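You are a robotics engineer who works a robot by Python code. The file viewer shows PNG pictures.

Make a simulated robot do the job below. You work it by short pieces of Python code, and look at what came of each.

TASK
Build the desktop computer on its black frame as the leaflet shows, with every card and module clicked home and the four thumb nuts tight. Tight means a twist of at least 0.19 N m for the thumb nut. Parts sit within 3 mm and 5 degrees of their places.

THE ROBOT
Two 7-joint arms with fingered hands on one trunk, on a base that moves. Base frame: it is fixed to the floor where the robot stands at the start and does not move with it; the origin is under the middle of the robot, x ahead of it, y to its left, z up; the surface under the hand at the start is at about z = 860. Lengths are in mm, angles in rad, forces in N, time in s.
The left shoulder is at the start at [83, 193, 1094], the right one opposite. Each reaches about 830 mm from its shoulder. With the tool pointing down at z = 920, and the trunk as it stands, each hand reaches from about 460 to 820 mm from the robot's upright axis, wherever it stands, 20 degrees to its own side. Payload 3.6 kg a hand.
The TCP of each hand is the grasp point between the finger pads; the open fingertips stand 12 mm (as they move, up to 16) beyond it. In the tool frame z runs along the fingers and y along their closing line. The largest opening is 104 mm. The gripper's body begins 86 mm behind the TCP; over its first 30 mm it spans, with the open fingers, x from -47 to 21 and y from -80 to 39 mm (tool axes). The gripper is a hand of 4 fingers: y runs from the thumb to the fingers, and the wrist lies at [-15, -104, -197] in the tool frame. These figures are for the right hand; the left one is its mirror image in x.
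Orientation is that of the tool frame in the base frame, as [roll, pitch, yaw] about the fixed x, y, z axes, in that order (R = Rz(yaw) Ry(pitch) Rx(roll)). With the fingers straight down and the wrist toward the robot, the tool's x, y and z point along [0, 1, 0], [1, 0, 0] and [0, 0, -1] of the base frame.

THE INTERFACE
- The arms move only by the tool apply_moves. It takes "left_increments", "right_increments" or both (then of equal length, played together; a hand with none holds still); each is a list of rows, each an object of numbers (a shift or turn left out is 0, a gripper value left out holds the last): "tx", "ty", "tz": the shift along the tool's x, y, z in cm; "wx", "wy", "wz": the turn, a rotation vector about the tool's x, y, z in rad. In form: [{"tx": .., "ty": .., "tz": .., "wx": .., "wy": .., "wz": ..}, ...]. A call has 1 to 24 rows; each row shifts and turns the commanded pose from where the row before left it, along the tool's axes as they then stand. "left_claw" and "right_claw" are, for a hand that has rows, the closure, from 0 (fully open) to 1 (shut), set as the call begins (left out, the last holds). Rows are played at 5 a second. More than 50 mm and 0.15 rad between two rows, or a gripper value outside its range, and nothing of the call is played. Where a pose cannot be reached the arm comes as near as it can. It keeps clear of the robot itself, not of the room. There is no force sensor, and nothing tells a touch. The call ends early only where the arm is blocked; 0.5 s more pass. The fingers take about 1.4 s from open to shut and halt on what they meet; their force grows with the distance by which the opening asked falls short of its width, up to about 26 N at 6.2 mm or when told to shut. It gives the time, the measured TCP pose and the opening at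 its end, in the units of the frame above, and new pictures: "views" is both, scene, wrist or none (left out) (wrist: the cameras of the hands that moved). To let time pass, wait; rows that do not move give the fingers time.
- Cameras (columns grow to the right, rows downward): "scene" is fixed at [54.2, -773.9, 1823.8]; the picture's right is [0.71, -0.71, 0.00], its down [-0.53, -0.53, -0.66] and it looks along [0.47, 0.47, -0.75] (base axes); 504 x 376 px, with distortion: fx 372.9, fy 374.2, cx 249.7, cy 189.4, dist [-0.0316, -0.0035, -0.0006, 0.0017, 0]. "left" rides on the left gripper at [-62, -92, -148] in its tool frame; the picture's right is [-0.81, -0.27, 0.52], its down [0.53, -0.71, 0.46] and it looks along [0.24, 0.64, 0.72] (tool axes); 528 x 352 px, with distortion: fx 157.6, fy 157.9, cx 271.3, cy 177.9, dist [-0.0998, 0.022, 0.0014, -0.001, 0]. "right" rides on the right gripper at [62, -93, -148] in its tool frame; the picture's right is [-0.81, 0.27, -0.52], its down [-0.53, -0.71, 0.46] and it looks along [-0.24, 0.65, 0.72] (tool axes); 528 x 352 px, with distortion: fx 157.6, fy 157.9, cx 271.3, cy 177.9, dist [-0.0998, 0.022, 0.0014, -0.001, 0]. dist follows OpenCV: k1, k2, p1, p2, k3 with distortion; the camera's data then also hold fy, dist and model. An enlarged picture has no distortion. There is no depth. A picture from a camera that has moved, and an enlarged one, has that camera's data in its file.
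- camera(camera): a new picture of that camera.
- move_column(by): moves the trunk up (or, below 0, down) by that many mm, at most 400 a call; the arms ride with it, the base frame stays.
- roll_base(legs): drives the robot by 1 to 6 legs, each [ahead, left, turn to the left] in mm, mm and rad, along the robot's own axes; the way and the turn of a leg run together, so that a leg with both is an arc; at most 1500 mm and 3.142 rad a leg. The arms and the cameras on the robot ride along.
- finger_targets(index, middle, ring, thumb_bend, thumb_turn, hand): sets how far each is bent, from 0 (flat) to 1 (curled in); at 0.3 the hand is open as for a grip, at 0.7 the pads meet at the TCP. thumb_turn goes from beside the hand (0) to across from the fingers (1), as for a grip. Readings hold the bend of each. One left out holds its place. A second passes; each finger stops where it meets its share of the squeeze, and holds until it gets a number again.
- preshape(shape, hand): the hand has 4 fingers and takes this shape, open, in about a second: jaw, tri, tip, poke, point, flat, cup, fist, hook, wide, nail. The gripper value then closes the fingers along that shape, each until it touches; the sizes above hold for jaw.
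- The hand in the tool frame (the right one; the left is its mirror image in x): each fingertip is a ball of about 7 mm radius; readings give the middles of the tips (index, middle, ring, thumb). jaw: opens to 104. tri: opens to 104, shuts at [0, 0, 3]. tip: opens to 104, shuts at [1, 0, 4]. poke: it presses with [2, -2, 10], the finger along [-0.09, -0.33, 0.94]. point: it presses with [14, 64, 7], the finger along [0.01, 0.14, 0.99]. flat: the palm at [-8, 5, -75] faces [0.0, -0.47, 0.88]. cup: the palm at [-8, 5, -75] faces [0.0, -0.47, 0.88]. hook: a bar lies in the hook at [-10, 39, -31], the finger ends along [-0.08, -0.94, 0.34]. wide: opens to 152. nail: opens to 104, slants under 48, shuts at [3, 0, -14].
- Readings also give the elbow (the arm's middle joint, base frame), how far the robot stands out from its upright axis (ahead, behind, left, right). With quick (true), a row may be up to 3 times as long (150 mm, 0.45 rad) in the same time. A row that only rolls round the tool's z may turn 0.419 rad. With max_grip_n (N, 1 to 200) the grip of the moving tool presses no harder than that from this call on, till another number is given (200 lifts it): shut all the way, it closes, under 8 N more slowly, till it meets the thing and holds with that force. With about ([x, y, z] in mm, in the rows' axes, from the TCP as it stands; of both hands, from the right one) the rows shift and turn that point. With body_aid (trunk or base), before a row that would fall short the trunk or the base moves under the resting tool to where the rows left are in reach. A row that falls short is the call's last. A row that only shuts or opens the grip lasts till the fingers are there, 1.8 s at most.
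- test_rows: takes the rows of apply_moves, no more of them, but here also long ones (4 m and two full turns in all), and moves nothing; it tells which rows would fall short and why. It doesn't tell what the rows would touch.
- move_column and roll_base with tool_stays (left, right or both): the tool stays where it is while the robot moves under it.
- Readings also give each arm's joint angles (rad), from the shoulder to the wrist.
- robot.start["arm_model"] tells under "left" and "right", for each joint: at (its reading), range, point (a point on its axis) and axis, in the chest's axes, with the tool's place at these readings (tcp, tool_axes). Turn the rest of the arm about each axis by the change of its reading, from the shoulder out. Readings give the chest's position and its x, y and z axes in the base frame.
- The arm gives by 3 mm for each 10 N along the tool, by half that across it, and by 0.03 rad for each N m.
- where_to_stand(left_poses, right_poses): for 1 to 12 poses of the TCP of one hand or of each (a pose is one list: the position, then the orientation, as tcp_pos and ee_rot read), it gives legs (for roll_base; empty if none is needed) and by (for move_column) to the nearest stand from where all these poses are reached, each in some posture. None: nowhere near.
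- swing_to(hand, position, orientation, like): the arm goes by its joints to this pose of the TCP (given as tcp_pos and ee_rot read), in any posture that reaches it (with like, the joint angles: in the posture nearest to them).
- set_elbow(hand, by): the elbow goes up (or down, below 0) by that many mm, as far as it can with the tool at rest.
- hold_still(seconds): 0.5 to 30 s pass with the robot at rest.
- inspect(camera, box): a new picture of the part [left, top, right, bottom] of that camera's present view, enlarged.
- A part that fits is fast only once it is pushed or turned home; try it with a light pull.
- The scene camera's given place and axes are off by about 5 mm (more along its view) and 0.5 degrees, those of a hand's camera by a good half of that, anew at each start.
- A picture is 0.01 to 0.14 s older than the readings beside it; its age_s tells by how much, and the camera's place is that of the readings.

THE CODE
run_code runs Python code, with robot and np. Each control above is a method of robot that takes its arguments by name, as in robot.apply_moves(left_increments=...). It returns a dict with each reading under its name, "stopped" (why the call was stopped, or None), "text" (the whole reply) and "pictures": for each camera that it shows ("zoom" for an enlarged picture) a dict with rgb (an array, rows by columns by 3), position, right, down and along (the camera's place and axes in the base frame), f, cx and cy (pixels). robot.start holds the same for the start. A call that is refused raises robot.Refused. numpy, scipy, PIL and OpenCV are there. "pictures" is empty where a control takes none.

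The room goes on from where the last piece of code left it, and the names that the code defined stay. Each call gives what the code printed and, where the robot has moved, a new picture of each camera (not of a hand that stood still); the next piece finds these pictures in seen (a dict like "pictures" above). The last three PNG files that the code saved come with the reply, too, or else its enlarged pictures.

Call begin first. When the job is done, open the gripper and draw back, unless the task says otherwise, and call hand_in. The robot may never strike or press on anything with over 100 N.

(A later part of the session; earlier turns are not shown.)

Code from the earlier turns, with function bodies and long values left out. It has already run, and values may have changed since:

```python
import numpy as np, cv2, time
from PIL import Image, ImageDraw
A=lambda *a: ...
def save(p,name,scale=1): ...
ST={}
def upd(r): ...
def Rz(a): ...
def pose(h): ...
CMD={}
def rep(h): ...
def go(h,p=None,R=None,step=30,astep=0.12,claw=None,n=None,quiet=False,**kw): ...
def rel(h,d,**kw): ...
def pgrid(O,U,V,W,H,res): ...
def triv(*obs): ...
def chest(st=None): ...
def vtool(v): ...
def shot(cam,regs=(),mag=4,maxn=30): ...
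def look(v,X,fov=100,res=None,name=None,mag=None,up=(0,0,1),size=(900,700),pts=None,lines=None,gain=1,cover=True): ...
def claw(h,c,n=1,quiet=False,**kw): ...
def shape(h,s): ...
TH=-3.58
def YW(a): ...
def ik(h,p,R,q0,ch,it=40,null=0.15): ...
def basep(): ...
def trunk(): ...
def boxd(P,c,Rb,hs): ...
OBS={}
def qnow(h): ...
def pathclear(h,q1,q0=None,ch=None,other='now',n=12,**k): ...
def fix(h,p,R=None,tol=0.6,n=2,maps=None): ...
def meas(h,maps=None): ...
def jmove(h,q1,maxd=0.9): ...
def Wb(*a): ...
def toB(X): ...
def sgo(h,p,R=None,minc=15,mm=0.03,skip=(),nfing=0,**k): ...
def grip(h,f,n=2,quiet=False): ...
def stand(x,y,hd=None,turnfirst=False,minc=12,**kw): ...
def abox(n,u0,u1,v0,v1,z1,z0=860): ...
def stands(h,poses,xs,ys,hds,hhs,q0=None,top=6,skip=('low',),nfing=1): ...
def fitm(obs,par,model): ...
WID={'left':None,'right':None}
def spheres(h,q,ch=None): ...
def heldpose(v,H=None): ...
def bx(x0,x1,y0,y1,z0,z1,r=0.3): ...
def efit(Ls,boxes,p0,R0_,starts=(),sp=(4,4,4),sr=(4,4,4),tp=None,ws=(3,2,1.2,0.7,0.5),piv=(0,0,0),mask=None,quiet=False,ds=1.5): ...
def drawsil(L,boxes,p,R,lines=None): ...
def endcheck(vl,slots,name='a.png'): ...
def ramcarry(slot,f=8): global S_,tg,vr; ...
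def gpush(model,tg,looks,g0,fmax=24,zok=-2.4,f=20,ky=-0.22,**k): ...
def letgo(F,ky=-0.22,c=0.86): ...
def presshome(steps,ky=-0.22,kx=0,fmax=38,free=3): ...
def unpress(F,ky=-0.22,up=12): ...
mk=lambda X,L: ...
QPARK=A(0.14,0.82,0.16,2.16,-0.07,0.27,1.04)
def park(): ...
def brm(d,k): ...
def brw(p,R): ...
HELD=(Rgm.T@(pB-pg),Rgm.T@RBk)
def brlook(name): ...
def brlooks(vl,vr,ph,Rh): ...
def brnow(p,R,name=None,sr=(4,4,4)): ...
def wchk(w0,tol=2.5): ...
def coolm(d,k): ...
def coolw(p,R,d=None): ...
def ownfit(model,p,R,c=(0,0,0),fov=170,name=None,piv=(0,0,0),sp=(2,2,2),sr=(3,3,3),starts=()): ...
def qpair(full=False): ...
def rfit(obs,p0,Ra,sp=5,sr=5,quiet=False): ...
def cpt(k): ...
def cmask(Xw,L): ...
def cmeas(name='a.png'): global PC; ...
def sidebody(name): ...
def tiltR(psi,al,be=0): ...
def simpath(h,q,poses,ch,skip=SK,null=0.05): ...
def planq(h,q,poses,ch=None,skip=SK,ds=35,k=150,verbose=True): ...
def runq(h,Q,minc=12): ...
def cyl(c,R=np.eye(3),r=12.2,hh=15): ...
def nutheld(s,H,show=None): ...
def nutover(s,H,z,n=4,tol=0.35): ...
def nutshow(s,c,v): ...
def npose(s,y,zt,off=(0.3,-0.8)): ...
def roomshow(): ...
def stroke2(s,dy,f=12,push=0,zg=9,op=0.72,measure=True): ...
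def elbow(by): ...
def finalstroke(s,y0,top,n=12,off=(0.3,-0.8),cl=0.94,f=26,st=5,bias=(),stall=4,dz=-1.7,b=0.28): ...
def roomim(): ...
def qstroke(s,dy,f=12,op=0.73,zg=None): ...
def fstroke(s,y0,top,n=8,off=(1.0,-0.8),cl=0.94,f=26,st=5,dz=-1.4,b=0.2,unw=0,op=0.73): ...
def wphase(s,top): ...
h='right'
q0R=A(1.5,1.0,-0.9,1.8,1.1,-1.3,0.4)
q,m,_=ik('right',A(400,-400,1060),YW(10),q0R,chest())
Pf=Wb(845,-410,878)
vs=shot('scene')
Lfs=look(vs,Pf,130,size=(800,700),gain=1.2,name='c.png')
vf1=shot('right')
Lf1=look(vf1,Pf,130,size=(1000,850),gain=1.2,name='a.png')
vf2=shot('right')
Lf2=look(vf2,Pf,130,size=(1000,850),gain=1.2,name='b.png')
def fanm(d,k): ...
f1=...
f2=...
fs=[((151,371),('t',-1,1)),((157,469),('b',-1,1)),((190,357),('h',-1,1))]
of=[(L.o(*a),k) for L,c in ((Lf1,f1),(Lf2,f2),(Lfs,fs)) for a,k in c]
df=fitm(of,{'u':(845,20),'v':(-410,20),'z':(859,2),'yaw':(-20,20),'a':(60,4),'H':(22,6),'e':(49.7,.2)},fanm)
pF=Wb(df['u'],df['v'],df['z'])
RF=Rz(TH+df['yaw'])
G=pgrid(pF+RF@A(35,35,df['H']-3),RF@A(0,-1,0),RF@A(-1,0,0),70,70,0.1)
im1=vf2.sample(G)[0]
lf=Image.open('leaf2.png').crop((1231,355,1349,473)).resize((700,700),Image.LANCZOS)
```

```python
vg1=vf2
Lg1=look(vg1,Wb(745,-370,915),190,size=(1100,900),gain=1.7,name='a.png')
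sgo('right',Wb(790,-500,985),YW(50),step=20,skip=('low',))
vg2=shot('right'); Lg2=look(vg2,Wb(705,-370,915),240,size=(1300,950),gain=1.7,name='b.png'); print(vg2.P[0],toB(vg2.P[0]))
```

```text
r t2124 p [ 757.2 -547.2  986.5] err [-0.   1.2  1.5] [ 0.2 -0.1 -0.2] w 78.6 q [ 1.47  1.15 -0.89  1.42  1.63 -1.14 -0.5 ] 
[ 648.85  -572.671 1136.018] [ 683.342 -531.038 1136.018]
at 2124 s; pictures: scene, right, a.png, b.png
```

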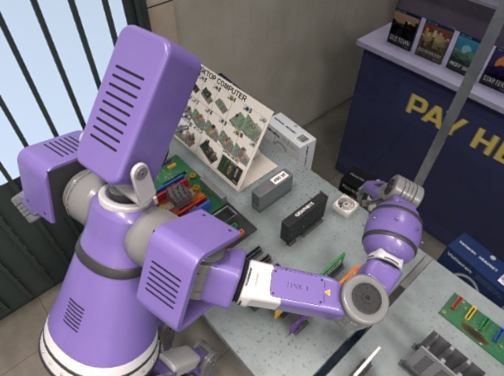

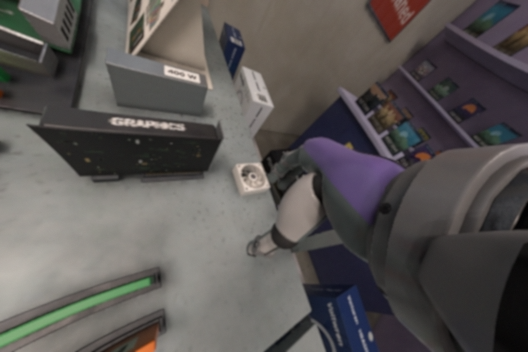

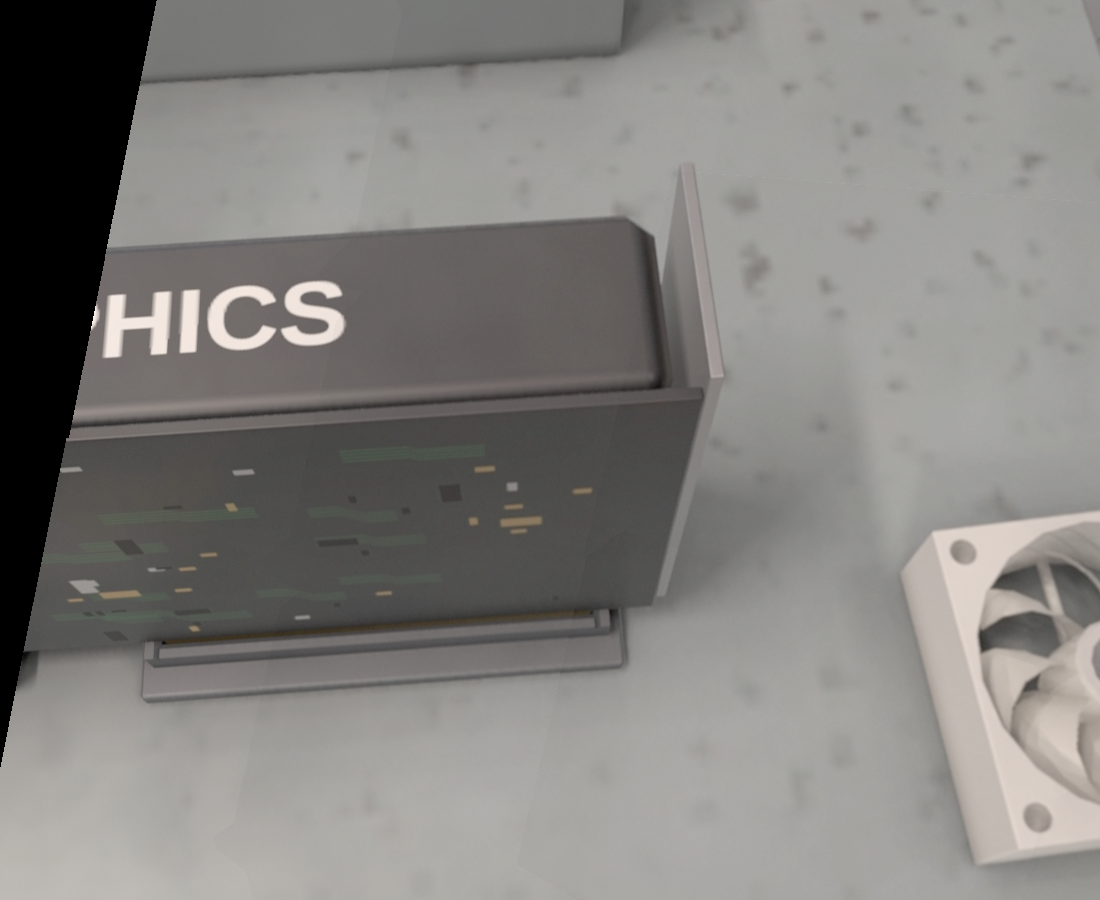

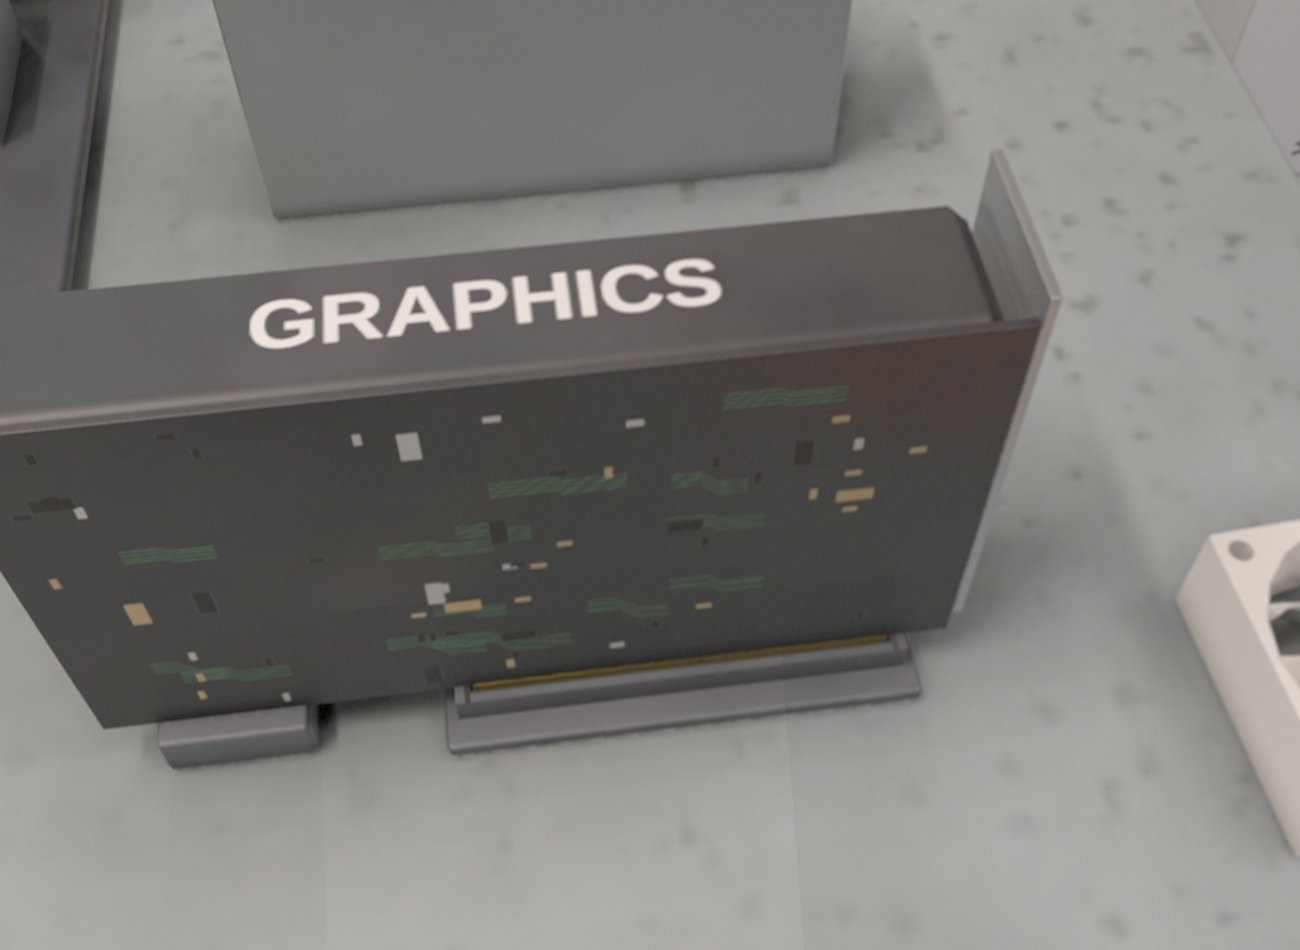

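```python
for nm,a,b in [('brk top R',(723,376),(1060,297)),('brk top L',(693,163),(1001,150)),('pcb top far',(701,399),(1038,328)),('pcb bot far',(652,604),(946,627)),('tab far',(591,611),(887,636)),('tab near',(163,641),(472,684)),('shroud top L',(627,217),(948,207)),('chip',(521,521),(854,495)),('chip2',(121,595),(462,606))]:
    X,e=triv(Lg1.o(*a),Lg2.o(*b)); print(nm,toB(X).round(1),e)
Lg3=look(vg2,Wb(640,-380,915),200,size=(1000,800),gain=1.7,name='a.png',cover=False)
abox('gpu',605,790,-386,-348,975)
WID['right']=72
q,m,_=ik('right',pF+A(0,0,20),YW(3),qnow('right'),chest()); S_=spheres('right',q); print(m,(boxd(S_[:,:3],*OBS['gpu'])-S_[:,3]).round())
WID['right']=None
```

```text
brk top R [ 765.6 -386.4  971.1] [0.33 0.33]
brk top L [ 765.9 -352.8  970.6] [0.34 0.34]
pcb top far [ 763.7 -386.1  964.2] [0.23 0.23]
pcb bot far [ 764.  -386.2  873.4] [0.21 0.21]
tab far [ 751.7 -386.5  873.1] [0.32 0.32]
tab near [ 667.4 -386.3  873. ] [0.4 0.4]
shroud top L [ 757.3 -355.5  961.9] [0.15 0.15]
chip [ 739.  -386.4  924.6] [0.22 0.22]
chip2 [ 668.5 -386.4  902.6] [0.41 0.41]
0.9253718564622646 [257. 217. 185. 134.  78.  65.  48.  23.   8.  45.   7.  90.  89.  12.  31.]
at 2124 s; pictures: a.png
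```

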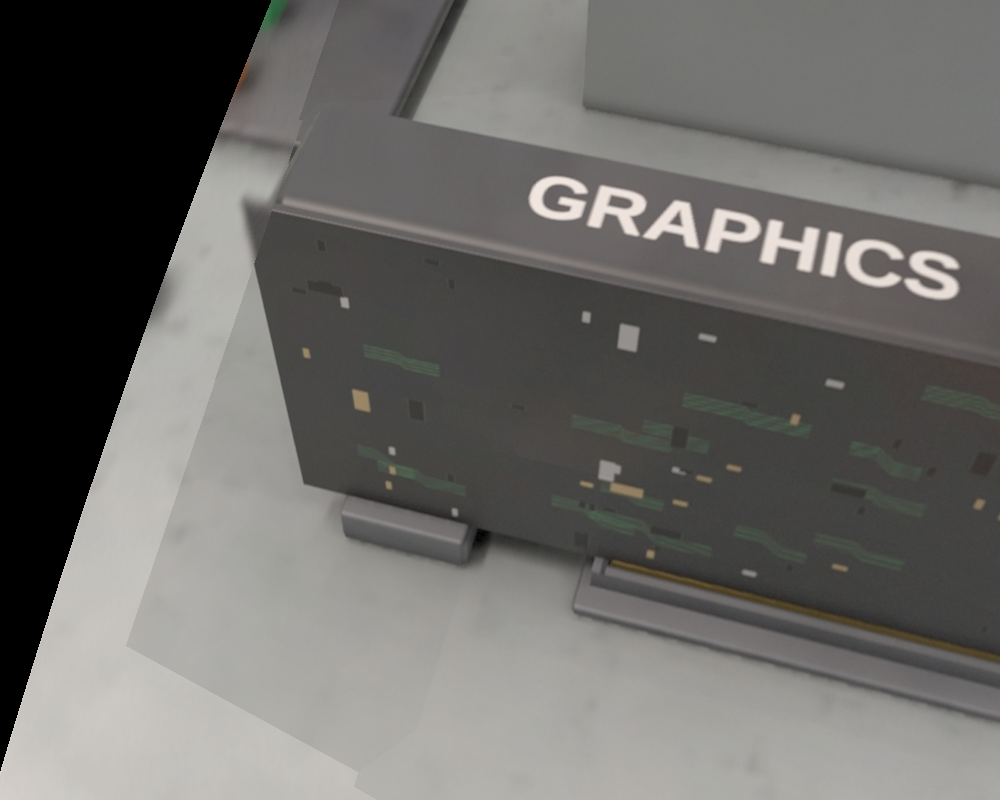

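```python
abox('gpu',595,767,-387,-352,972)
FAN=[bx(-29.85,29.85,-29.85,29.85,0,24.6,0.05)]
Rg=YW(df['yaw']); pg=pF+A(0,0,17.5)
sgo(h,Wb(850,-430,975),YW(20),step=20,skip=('low',))
claw(h,0.28)
sgo(h,pg+A(0,0,35),Rg,step=15,skip=('low',)); fix(h,pg+A(0,0,35),Rg,n=1)
v=shot(h); L=look(v,pF+A(0,0,15),130,size=(900,800),gain=1.2); p_,R_=efit([L],FAN,pF,RF,tp=vtool(v),sp=(2,2,0.5),sr=(.3,.3,2)); i1=drawsil(L,FAN,p_,R_)
pg=p_+A(0,0,17.5)
sgo(h,pg,Rg,step=7,skip=('low',),nfing=1); fix(h,pg,Rg,n=1)
v=shot(h); L=look(v,pF+A(0,0,15),130,size=(900,800),gain=1.2); save(np.hstack([i1,drawsil(L,FAN,p_,R_)]),'a.png')
```

```text
r t2126 p [ 820.3 -479.8  974. ] err [-1.2  2.4 -1. ] [-0.1 -0.2 -0.4] w 76.8 q [ 1.56  0.92 -1.    1.41  1.08 -1.12  0.32] 
right claw 0.28 w 73.4 [[7.7, 44.1, 4.4], [-8.7, 41.0, 4.2], [-24.9, -7.5, -55.5], [0.1, -44.2, 3.6]] [0.42, 0.44, 0.95, 0.41, 0.99] 
r t2128 p [ 821.  -457.1  916. ] err [-2.1  2.4  3.5] [ 0.3 -1.4  0.1] w 76.8 q [ 1.48  0.84 -1.07  1.45  0.77 -1.12  0.8 ] 
fix right [-2.56  1.38  1.78] [-0.07 -0.77 -0.06] q [ 1.48  0.83 -1.07  1.44  0.77 -1.12  0.79]
efit [np.float64(0.67)] [ 0.04  0.57  0.24  0.01 -0.03  0.12] others [np.float64(0.67)]
r t2130 p [ 820.8 -456.1  882.3] err [-2.3  2.8  4.5] [-0.1 -1.7 -0.2] w 77.2 q [ 1.42  0.82 -1.08  1.42  0.71 -1.05  0.83] 
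fix right [-2.54  1.29  0.16] [ 0.29 -0.79  0.08] q [ 1.42  0.81 -1.08  1.39  0.74 -1.04  0.8 ]
at 2131 s; pictures: scene, right, left, a.png
```

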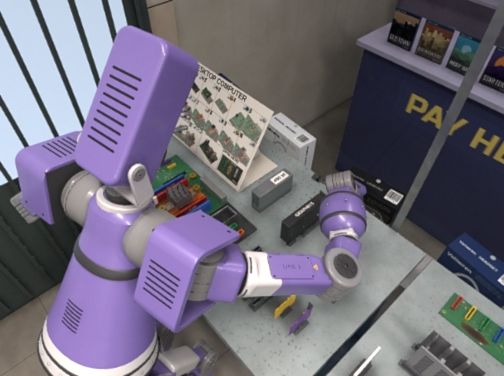

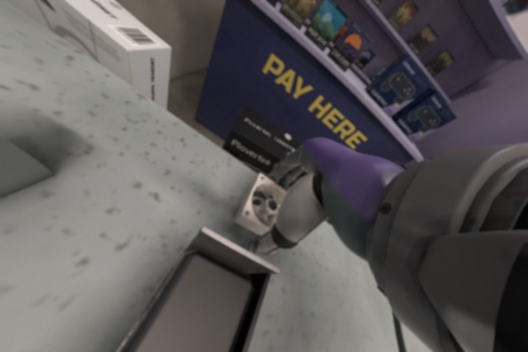

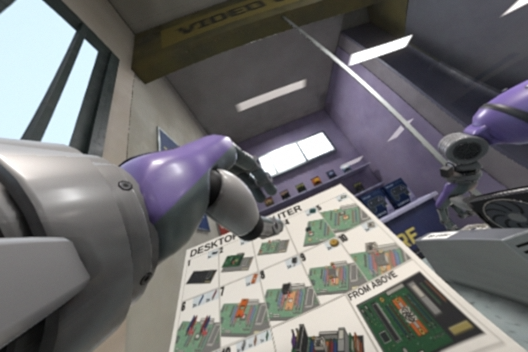

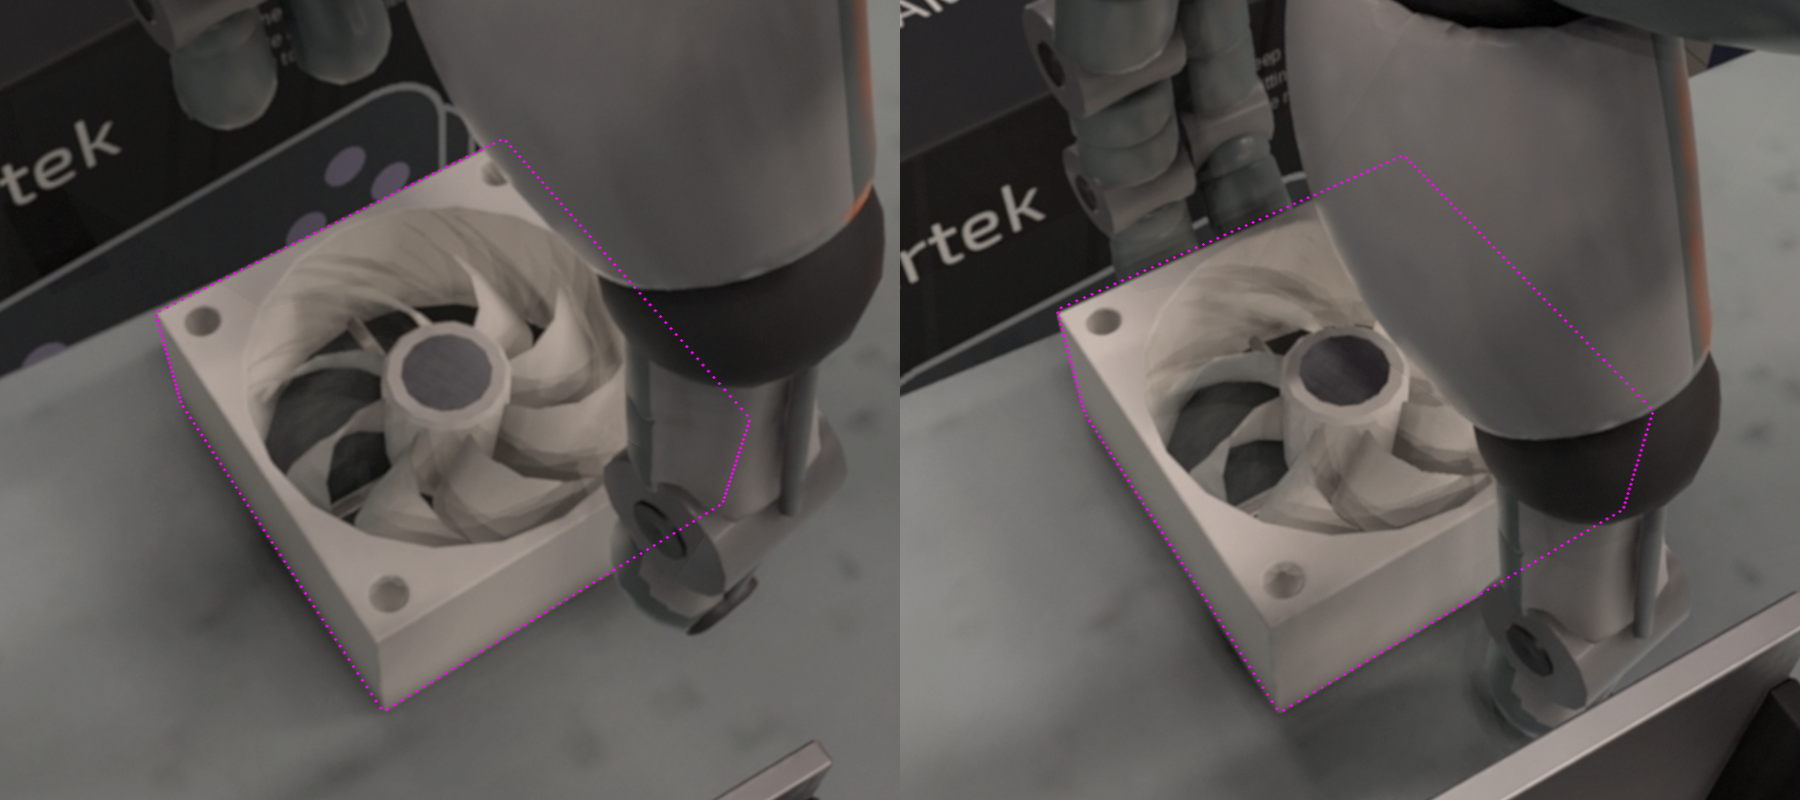

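```python
rep('right'); rep('left'); print(trunk(),basep(),chest(),ST['right_elbow'],ST['stands out'])
S_=spheres('right',qnow('right')); print(S_.round())
print({n:round((boxd(S_[:,:3],*b)-S_[:,3]).min()) for n,b in OBS.items()})
vs=shot('scene'); look(vs,A(620,-500,1000),700,size=(1200,900),gain=1.3,name='a.png')
vl=shot('left'); look(vl,A(720,-460,1000),450,size=(1100,900),gain=1.3,name='b.png');
```

```text
r t2130 p [ 820.4 -456.5  878.3] err [-5.1  5.4  5.1] [ 0.2 -2.6 -0.2] w 76.2 q [ 1.42  0.81 -1.08  1.39  0.74 -1.04  0.8 ] 
l t2130 p [ 573.    25.2 1088.3] err [-4.4 -0.4  1.2] [ 0.  -0.3  0.2] w 28.3 q [ 0.14  0.83  0.15  2.15 -0.04  0.27  1.01] 
112.0 [ 141.9   -277.8      9.969] (array([ 180.8, -272.1, 1213.9]), array([[ 0.896, -0.175,  0.409],
       [ 0.159,  0.985,  0.074],
       [-0.416, -0.001,  0.91 ]])) [474.5, -627.5, 1089.8] [707.0, 260.0, 501.0, 474.0]
[[ 339. -535. 1154.   62.]
 [ 403. -581. 1123.   62.]
 [ 469. -628. 1090.   76.]
 [ 543. -582. 1085.   65.]
 [ 604. -543. 1081.   84.]
 [ 665. -504. 1076.   65.]
 [ 713. -473. 1073.   62.]
 [ 748. -473. 1026.   45.]
 [ 789. -470.  985.   40.]
 [ 831. -470.  967.   35.]
 [ 776. -458.  937.   22.]
 [ 872. -466.  918.   26.]
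 [ 869. -461.  884.   19.]
 [ 772. -458.  883.   16.]
 [ 726. -396. 1024.   22.]]
{'table': 2, 'leaflet': 206, 'low': -35, 'psu': 123, 'gpu': 20, 'drives': 62, 'pole': 88, 'cage': 129, 'bench2': 121, 'cards': 79, 'io': 278, 'ramL': 411, 'ramR': 318, 'troughs': 138, 'cool2': 372, 'foot': 255, 'prop': 265}
at 2131 s; pictures: a.png, b.png
```

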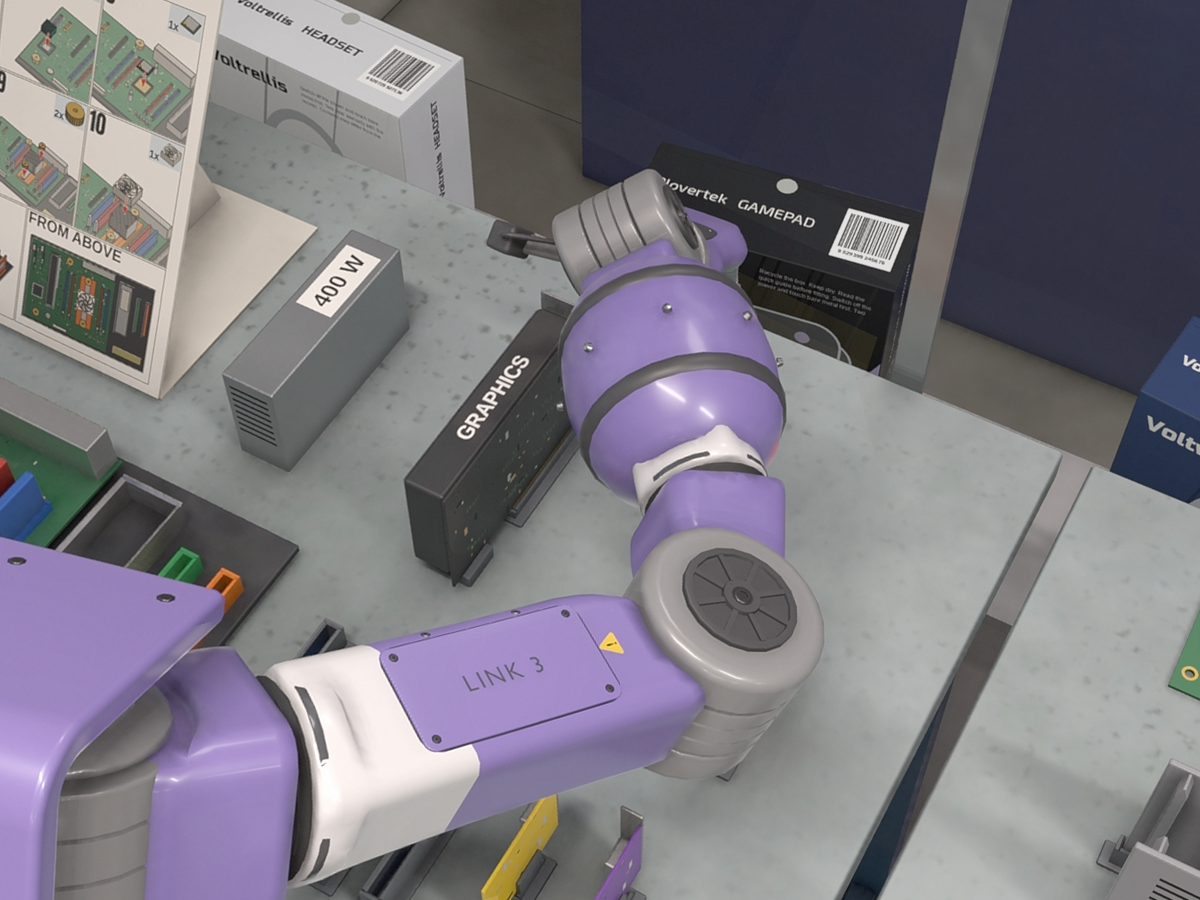

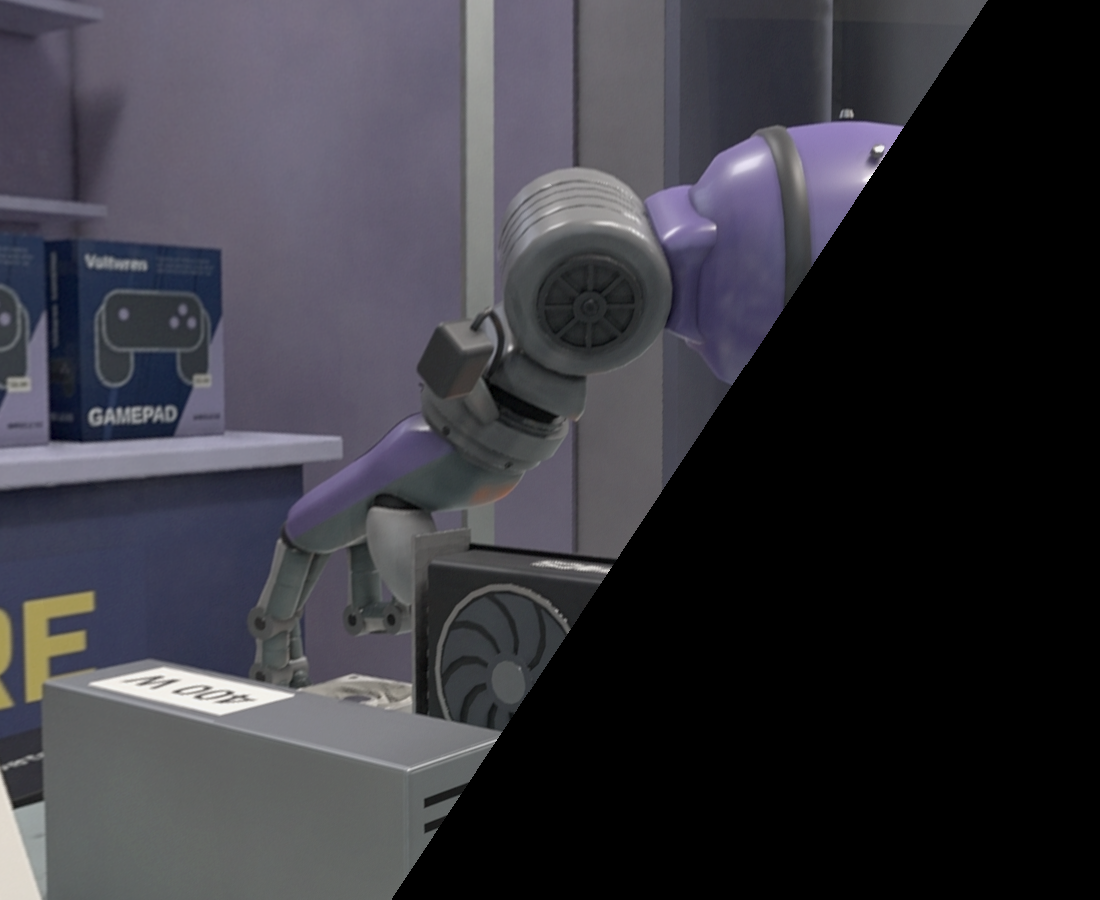

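```python
go(h,p_+Wb(-3.5,0,17.5),Rg,step=4)
claw(h,0.36,max_grip_n=14)
rep('right'); print(chest()[0],toB(meas(h)[0]),toB(p_))
v=shot(h); L=look(v,pF+A(20,0,25),170,size=(1000,850),gain=1.3); save(drawsil(L,FAN,p_,R_),'a.png')
```

```text
r t2132 p [ 818.5 -456.6  878.6] err [-1.2  2.1  0.8] [ 0.1 -0.8 -0.2] w 78.5 q [ 1.42  0.82 -1.08  1.41  0.72 -1.06  0.82] 
right claw 0.36 w 64.8 [[8.9, 40.0, 3.2], [-8.8, 39.6, 4.3], [-24.6, -6.8, -54.6], [0.0, -41.1, 2.9]] [0.45, 0.45, 0.95, 0.45, 0.99] 
r t2134 p [ 819.9 -458.3  880.2] err [0.2 0.4 2.4] [ 0.1 -0.4 -0.1] w 64.8 q [ 1.42  0.82 -1.08  1.4   0.74 -1.06  0.8 ] 
[ 184.  -271.4 1215.2] [ 846.942 -406.54   879.655] [ 850.194 -406.646  860.252]
at 2134 s; pictures: scene, right, left, a.png
```

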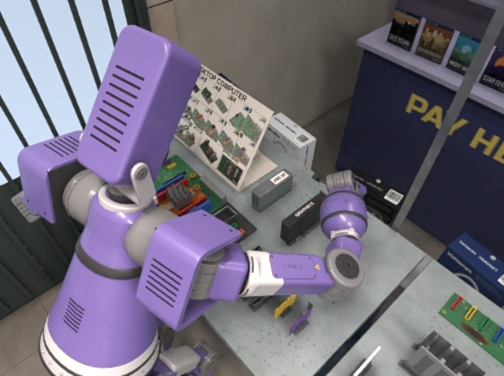

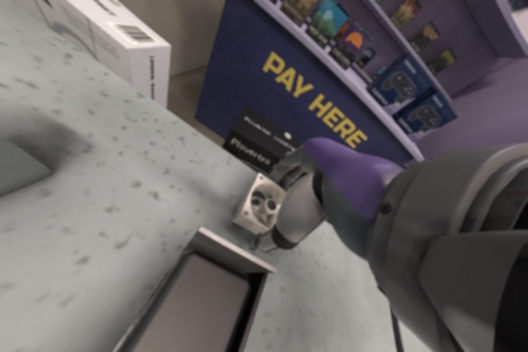

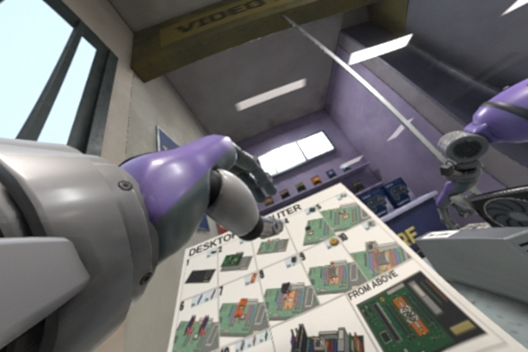

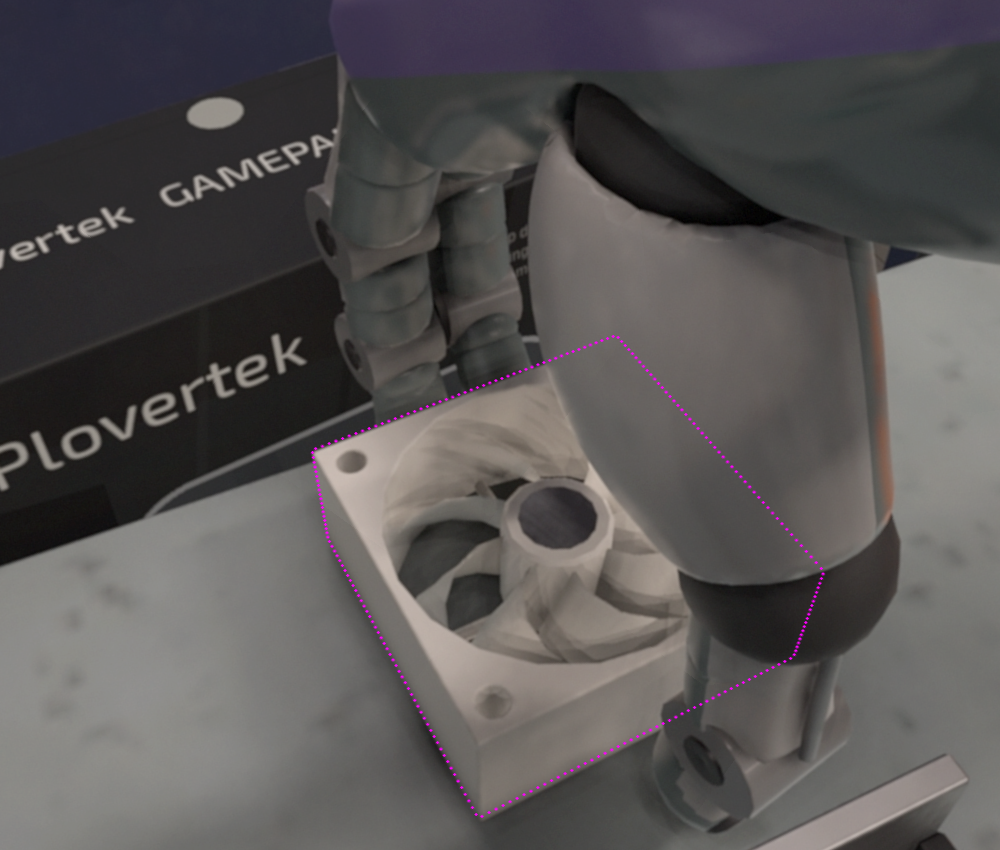

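```python
abox('glass',912,930,-1500,600,2000,700)
rel(h,(0,0,-1.5),quiet=True)
grip(h,12)
p_,R_,v=ownfit(FAN,p_,R_,(0,0,12),fov=130,piv=(0,0,14),sp=(3,2,0.7),sr=(.7,.7,3))
rel(h,Wb(-3,0,15),step=4); w0=ST[h+'_width']
upd(robot.hold_still(seconds=2))
v=shot(h); p_,R_=heldpose(v); p_,R_,v=ownfit(FAN,p_,R_,(0,0,12),fov=130,piv=(0,0,14),name='a.png')
```

```text
right claw 1.0 w 54.4 [[9.5, 34.8, 3.5], [-7.4, 35.0, 4.1], [-25.4, -5.4, -62.9], [0.1, -35.8, 3.2]] [0.49, 0.49, 1.0, 0.49, 1.0] 
t2136 in tool [-0.11  6.05  3.61] rot in bench [-0.02 -0.07  3.57] w 54.4 [[9.5, 34.8, 3.5], [-7.4, 35.0, 4.1], [0.1, -35.8, 3.2]]
r t2137 p [ 816.2 -459.2  891.8] err [-0.5 -0.7  0.5] [-0.  -0.4 -0.1] w 54.3 q [ 1.44  0.83 -1.06  1.44  0.74 -1.1   0.8 ] 
t2139 in tool [-0.1   5.78  3.84] rot in bench [0.39 0.22 3.9 ] w 54.3 [[9.5, 34.8, 3.5], [-8.6, 35.0, 4.1], [0.1, -35.8, 3.2]]
at 2139 s; pictures: scene, right, a.png
```

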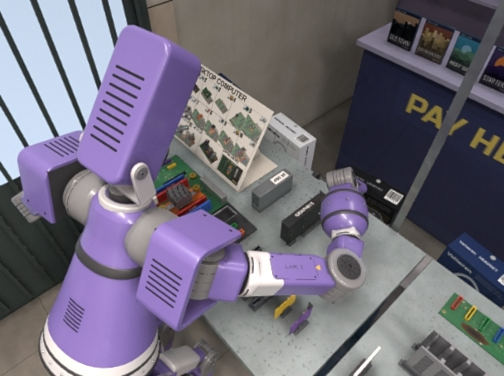

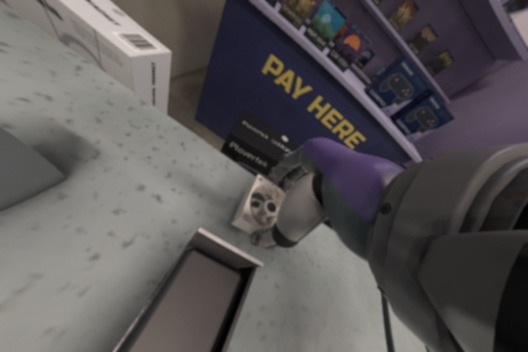

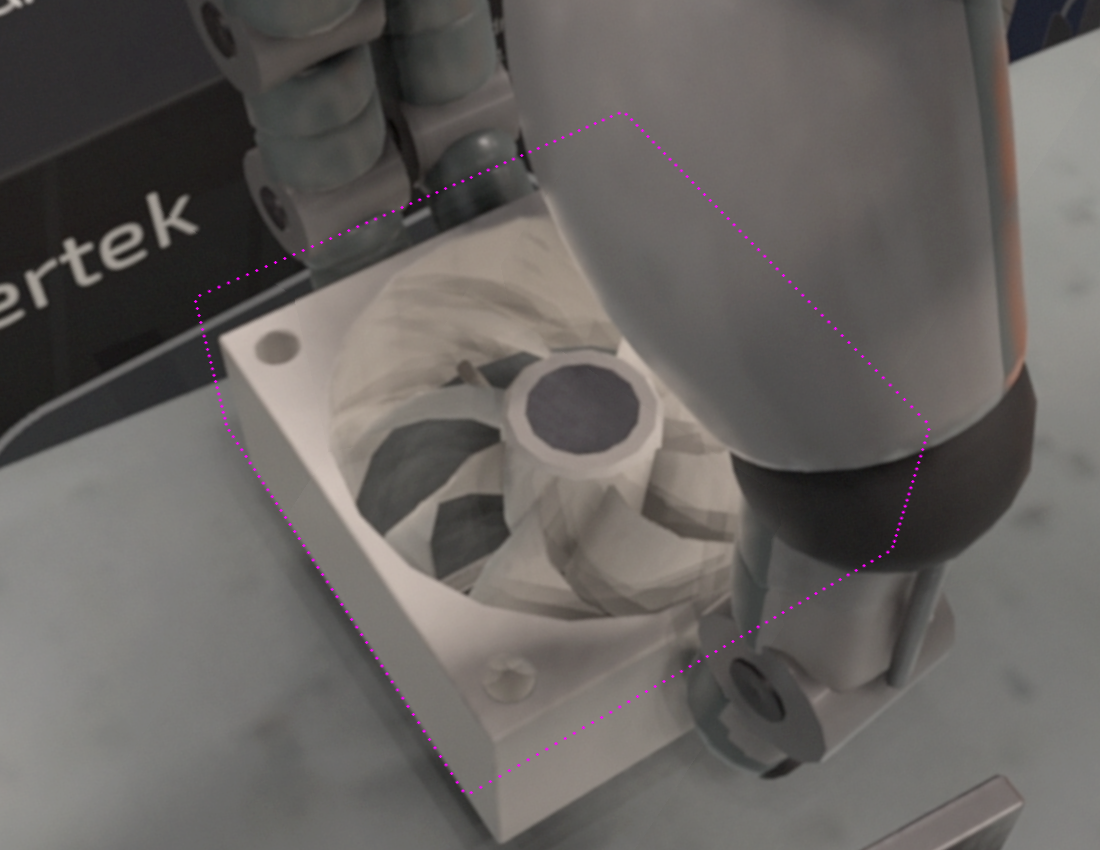

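```python
import inspect, glob, os
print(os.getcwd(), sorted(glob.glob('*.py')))
print(h, pose('right') if True else None)
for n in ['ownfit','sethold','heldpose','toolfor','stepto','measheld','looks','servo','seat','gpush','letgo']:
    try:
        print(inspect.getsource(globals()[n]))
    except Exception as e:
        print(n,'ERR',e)
```

```text
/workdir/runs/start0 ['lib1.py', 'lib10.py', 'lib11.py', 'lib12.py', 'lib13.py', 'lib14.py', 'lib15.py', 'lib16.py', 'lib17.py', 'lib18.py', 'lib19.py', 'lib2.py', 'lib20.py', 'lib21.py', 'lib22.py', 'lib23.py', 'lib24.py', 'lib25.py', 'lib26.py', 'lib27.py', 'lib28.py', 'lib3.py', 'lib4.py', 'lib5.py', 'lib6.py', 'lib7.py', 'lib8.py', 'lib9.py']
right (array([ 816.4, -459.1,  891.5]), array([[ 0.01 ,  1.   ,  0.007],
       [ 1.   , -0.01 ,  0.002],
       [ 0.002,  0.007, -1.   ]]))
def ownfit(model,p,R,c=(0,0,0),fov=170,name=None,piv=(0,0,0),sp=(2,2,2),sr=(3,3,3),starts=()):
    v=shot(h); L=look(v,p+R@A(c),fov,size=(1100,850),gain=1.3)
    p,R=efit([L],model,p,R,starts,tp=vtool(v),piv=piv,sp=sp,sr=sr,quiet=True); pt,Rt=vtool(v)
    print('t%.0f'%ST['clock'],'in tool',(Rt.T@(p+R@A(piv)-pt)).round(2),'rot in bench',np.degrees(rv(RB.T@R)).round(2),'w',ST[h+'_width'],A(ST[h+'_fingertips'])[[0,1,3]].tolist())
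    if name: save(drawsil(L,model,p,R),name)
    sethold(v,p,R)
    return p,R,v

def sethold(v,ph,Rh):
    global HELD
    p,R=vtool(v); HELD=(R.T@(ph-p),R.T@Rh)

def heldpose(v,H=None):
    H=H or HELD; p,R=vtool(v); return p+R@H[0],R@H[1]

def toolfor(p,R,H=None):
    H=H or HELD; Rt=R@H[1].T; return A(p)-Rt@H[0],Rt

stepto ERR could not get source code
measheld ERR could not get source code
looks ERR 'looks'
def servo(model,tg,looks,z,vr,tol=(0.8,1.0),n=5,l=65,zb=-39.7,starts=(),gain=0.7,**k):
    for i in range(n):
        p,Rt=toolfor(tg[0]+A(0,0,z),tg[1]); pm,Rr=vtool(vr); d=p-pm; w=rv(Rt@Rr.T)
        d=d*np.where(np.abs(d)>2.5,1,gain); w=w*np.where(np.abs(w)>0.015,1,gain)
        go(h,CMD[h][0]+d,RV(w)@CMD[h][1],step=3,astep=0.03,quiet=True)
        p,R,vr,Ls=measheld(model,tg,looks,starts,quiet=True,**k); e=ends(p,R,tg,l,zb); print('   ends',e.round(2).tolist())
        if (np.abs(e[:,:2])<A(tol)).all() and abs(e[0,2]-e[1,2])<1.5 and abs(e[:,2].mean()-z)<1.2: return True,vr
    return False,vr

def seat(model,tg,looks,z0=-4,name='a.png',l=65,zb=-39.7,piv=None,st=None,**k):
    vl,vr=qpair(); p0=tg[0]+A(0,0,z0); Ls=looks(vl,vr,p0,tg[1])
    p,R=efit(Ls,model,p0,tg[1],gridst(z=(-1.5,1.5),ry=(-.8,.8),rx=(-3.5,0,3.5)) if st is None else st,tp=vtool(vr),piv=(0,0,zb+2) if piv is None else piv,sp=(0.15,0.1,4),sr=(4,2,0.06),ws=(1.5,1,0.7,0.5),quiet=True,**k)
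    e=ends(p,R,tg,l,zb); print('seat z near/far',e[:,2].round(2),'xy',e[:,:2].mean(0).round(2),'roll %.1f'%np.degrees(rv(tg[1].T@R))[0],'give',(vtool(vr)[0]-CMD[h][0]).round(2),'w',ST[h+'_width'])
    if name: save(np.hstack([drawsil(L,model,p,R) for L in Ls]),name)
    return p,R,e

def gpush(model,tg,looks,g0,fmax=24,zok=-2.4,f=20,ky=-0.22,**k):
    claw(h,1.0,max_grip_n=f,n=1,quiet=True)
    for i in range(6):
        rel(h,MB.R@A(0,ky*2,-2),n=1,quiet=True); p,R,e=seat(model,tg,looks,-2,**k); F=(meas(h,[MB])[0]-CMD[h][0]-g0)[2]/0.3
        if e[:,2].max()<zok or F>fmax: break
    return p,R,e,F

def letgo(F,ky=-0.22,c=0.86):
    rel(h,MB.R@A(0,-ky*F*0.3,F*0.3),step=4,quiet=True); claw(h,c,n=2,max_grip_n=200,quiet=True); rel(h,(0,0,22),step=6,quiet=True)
at 2139 s; pictures: none, as the robot has not moved
```

```python
SRC={}
import ast
for i in range(1,29):
    t=open(f'lib{i}.py').read()
    try:
        for nd in ast.parse(t).body:
            if isinstance(nd,ast.FunctionDef): SRC[nd.name]=ast.get_source_segment(t,nd)
    except Exception as e: print(i,e)
def src(*ns):
    for n in ns: print(SRC.get(n,'no '+n))
src('go','rel','sgo','fix','stand','column','jmove','observe','look','shot')
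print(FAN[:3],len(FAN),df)
```

```text
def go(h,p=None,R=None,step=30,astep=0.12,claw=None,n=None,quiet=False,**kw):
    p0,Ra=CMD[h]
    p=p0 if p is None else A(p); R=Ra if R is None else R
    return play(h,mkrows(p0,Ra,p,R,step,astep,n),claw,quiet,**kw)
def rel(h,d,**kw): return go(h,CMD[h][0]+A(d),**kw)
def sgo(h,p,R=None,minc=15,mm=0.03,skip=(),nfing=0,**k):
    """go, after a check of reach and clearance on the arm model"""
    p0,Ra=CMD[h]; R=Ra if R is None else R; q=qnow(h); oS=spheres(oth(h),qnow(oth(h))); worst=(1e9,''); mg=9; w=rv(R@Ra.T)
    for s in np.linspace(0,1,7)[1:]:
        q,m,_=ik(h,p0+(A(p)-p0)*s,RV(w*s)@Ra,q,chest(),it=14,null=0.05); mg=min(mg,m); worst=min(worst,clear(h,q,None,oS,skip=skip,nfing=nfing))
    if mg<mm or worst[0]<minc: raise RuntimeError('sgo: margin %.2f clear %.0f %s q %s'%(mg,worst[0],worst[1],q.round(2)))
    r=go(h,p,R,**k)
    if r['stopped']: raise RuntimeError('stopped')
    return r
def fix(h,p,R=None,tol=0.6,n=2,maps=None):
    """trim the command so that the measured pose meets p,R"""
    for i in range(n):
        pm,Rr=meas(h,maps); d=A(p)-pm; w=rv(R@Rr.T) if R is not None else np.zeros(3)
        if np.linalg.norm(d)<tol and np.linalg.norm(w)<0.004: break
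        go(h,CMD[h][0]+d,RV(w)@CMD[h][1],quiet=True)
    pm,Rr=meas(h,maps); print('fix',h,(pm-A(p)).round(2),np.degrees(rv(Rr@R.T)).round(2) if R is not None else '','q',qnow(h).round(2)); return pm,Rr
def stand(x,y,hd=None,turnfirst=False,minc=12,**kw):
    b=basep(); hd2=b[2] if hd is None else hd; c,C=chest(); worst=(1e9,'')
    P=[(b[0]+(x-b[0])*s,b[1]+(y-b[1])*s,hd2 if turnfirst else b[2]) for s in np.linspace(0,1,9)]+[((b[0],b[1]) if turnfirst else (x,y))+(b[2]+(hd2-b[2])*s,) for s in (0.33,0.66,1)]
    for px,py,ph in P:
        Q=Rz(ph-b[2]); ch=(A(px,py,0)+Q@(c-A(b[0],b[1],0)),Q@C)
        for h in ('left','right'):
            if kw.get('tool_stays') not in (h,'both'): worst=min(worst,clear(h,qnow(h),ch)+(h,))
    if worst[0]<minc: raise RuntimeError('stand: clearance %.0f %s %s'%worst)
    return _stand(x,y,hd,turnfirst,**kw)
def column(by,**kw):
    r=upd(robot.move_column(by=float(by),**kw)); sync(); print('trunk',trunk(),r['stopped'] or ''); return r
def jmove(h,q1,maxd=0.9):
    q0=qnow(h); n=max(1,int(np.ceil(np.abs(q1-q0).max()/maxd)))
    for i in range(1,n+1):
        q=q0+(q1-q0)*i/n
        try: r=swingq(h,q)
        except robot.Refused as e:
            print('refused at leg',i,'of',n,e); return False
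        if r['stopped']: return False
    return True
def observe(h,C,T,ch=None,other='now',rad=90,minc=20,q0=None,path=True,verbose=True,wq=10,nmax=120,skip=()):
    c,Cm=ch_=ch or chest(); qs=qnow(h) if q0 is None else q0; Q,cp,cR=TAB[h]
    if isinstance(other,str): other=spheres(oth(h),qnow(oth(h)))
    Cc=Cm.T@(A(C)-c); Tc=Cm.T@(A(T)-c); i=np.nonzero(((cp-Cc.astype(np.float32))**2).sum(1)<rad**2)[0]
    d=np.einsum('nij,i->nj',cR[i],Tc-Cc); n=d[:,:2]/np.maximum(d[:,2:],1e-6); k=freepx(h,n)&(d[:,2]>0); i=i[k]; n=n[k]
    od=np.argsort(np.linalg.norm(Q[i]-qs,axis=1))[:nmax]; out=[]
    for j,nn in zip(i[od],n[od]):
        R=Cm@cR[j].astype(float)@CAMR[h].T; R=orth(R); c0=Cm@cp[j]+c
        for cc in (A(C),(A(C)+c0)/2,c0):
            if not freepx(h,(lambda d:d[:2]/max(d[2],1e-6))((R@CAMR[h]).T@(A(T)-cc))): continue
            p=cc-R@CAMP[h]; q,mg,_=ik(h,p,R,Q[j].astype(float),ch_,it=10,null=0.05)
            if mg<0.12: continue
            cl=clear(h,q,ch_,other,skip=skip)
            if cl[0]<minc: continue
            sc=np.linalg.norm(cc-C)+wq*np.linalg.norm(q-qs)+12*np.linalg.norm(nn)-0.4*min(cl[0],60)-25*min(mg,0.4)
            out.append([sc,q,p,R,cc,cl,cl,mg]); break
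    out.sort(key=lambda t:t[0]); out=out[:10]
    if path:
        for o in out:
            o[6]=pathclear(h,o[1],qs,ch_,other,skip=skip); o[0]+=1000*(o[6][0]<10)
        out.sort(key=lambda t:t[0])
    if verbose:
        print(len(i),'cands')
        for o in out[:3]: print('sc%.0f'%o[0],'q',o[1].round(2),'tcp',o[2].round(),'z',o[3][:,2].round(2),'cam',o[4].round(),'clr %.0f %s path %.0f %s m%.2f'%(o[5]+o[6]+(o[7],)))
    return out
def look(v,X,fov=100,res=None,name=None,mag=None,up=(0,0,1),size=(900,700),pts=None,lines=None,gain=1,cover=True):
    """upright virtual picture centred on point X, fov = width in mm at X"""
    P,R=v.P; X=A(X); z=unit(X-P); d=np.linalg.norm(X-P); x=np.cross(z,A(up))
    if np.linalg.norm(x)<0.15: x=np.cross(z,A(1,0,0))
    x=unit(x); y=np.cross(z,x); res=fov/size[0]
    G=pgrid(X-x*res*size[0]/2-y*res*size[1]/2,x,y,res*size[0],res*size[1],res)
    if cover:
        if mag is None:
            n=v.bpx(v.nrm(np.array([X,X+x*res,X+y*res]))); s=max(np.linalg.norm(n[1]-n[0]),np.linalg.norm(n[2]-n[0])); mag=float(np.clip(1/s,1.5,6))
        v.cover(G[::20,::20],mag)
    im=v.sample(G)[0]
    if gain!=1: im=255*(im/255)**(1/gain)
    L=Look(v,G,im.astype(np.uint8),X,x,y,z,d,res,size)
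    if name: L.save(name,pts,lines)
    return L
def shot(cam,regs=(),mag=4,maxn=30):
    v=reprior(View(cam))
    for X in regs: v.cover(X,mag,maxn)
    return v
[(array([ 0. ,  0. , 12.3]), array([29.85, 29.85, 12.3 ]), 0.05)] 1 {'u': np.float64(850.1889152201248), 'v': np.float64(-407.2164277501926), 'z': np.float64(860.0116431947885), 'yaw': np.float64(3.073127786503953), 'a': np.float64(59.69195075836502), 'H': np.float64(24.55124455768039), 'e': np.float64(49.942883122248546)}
at 2139 s; pictures: none, as the robot has not moved
```

```python
src('clear','fitm','triv','btop','addbox')
for k,o in OBS.items(): print(k,[np.round(A(x),0).tolist() if np.ndim(x)==1 else '' for x in o])
v=shot('right'); ph,Rh=heldpose(v)
L=look(v,ph+Rh@A(0,0,14),200,size=(1100,850),gain=1.3); save(drawsil(L,FAN,ph,Rh),'a.png')
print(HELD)
```

```text
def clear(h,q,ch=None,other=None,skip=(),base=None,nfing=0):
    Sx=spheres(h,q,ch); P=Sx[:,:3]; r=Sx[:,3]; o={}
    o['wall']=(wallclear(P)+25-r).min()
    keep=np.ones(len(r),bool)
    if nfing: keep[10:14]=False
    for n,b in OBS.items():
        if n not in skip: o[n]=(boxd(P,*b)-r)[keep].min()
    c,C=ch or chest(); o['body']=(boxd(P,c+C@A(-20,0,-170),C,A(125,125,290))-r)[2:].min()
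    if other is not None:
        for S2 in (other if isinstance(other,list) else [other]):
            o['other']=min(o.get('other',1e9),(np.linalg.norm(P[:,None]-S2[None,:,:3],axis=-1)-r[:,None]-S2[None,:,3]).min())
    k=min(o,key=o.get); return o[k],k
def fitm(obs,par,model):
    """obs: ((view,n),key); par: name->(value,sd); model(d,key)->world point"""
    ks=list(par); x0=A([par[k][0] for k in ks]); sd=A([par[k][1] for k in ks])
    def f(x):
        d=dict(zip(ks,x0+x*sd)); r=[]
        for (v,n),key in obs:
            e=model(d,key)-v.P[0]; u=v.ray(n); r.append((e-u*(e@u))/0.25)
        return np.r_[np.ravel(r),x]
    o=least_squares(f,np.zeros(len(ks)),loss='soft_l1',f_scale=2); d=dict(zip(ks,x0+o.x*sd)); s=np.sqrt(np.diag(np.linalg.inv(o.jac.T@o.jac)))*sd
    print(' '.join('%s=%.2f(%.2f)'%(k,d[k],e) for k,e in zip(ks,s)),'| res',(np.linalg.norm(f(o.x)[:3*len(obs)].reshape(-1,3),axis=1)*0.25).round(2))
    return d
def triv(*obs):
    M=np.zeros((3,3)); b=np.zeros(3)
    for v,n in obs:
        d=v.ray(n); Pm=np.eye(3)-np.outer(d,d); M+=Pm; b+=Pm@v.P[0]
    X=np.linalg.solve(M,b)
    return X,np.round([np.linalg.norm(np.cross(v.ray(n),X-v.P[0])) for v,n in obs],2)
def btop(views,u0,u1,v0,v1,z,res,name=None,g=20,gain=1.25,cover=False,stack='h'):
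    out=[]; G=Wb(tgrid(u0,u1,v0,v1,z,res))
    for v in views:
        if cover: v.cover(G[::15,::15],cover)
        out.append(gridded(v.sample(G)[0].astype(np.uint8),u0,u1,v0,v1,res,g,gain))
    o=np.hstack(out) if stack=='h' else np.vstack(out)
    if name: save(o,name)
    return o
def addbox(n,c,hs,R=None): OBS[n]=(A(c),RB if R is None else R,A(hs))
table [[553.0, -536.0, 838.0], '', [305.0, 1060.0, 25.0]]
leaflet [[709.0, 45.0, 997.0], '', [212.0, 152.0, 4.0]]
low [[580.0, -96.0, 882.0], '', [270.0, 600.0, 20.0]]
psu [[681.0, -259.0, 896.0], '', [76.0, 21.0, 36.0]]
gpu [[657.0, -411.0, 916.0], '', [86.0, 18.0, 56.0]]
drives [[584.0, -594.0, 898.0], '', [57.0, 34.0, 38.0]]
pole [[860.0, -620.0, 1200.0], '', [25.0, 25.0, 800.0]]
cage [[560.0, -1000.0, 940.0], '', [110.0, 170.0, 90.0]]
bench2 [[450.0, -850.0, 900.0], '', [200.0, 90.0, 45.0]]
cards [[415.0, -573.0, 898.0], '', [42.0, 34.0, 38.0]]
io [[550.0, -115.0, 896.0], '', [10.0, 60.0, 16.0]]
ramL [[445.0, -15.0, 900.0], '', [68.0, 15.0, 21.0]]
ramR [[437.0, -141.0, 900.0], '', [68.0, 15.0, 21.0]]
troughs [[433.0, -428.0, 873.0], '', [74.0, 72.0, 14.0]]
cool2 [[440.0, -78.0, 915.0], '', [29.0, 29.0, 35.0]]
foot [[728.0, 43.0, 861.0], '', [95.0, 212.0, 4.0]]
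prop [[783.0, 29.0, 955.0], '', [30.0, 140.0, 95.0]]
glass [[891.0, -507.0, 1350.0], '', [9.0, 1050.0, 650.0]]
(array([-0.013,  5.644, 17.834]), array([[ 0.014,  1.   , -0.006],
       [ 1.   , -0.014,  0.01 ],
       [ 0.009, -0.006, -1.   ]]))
at 2139 s; pictures: a.png
```

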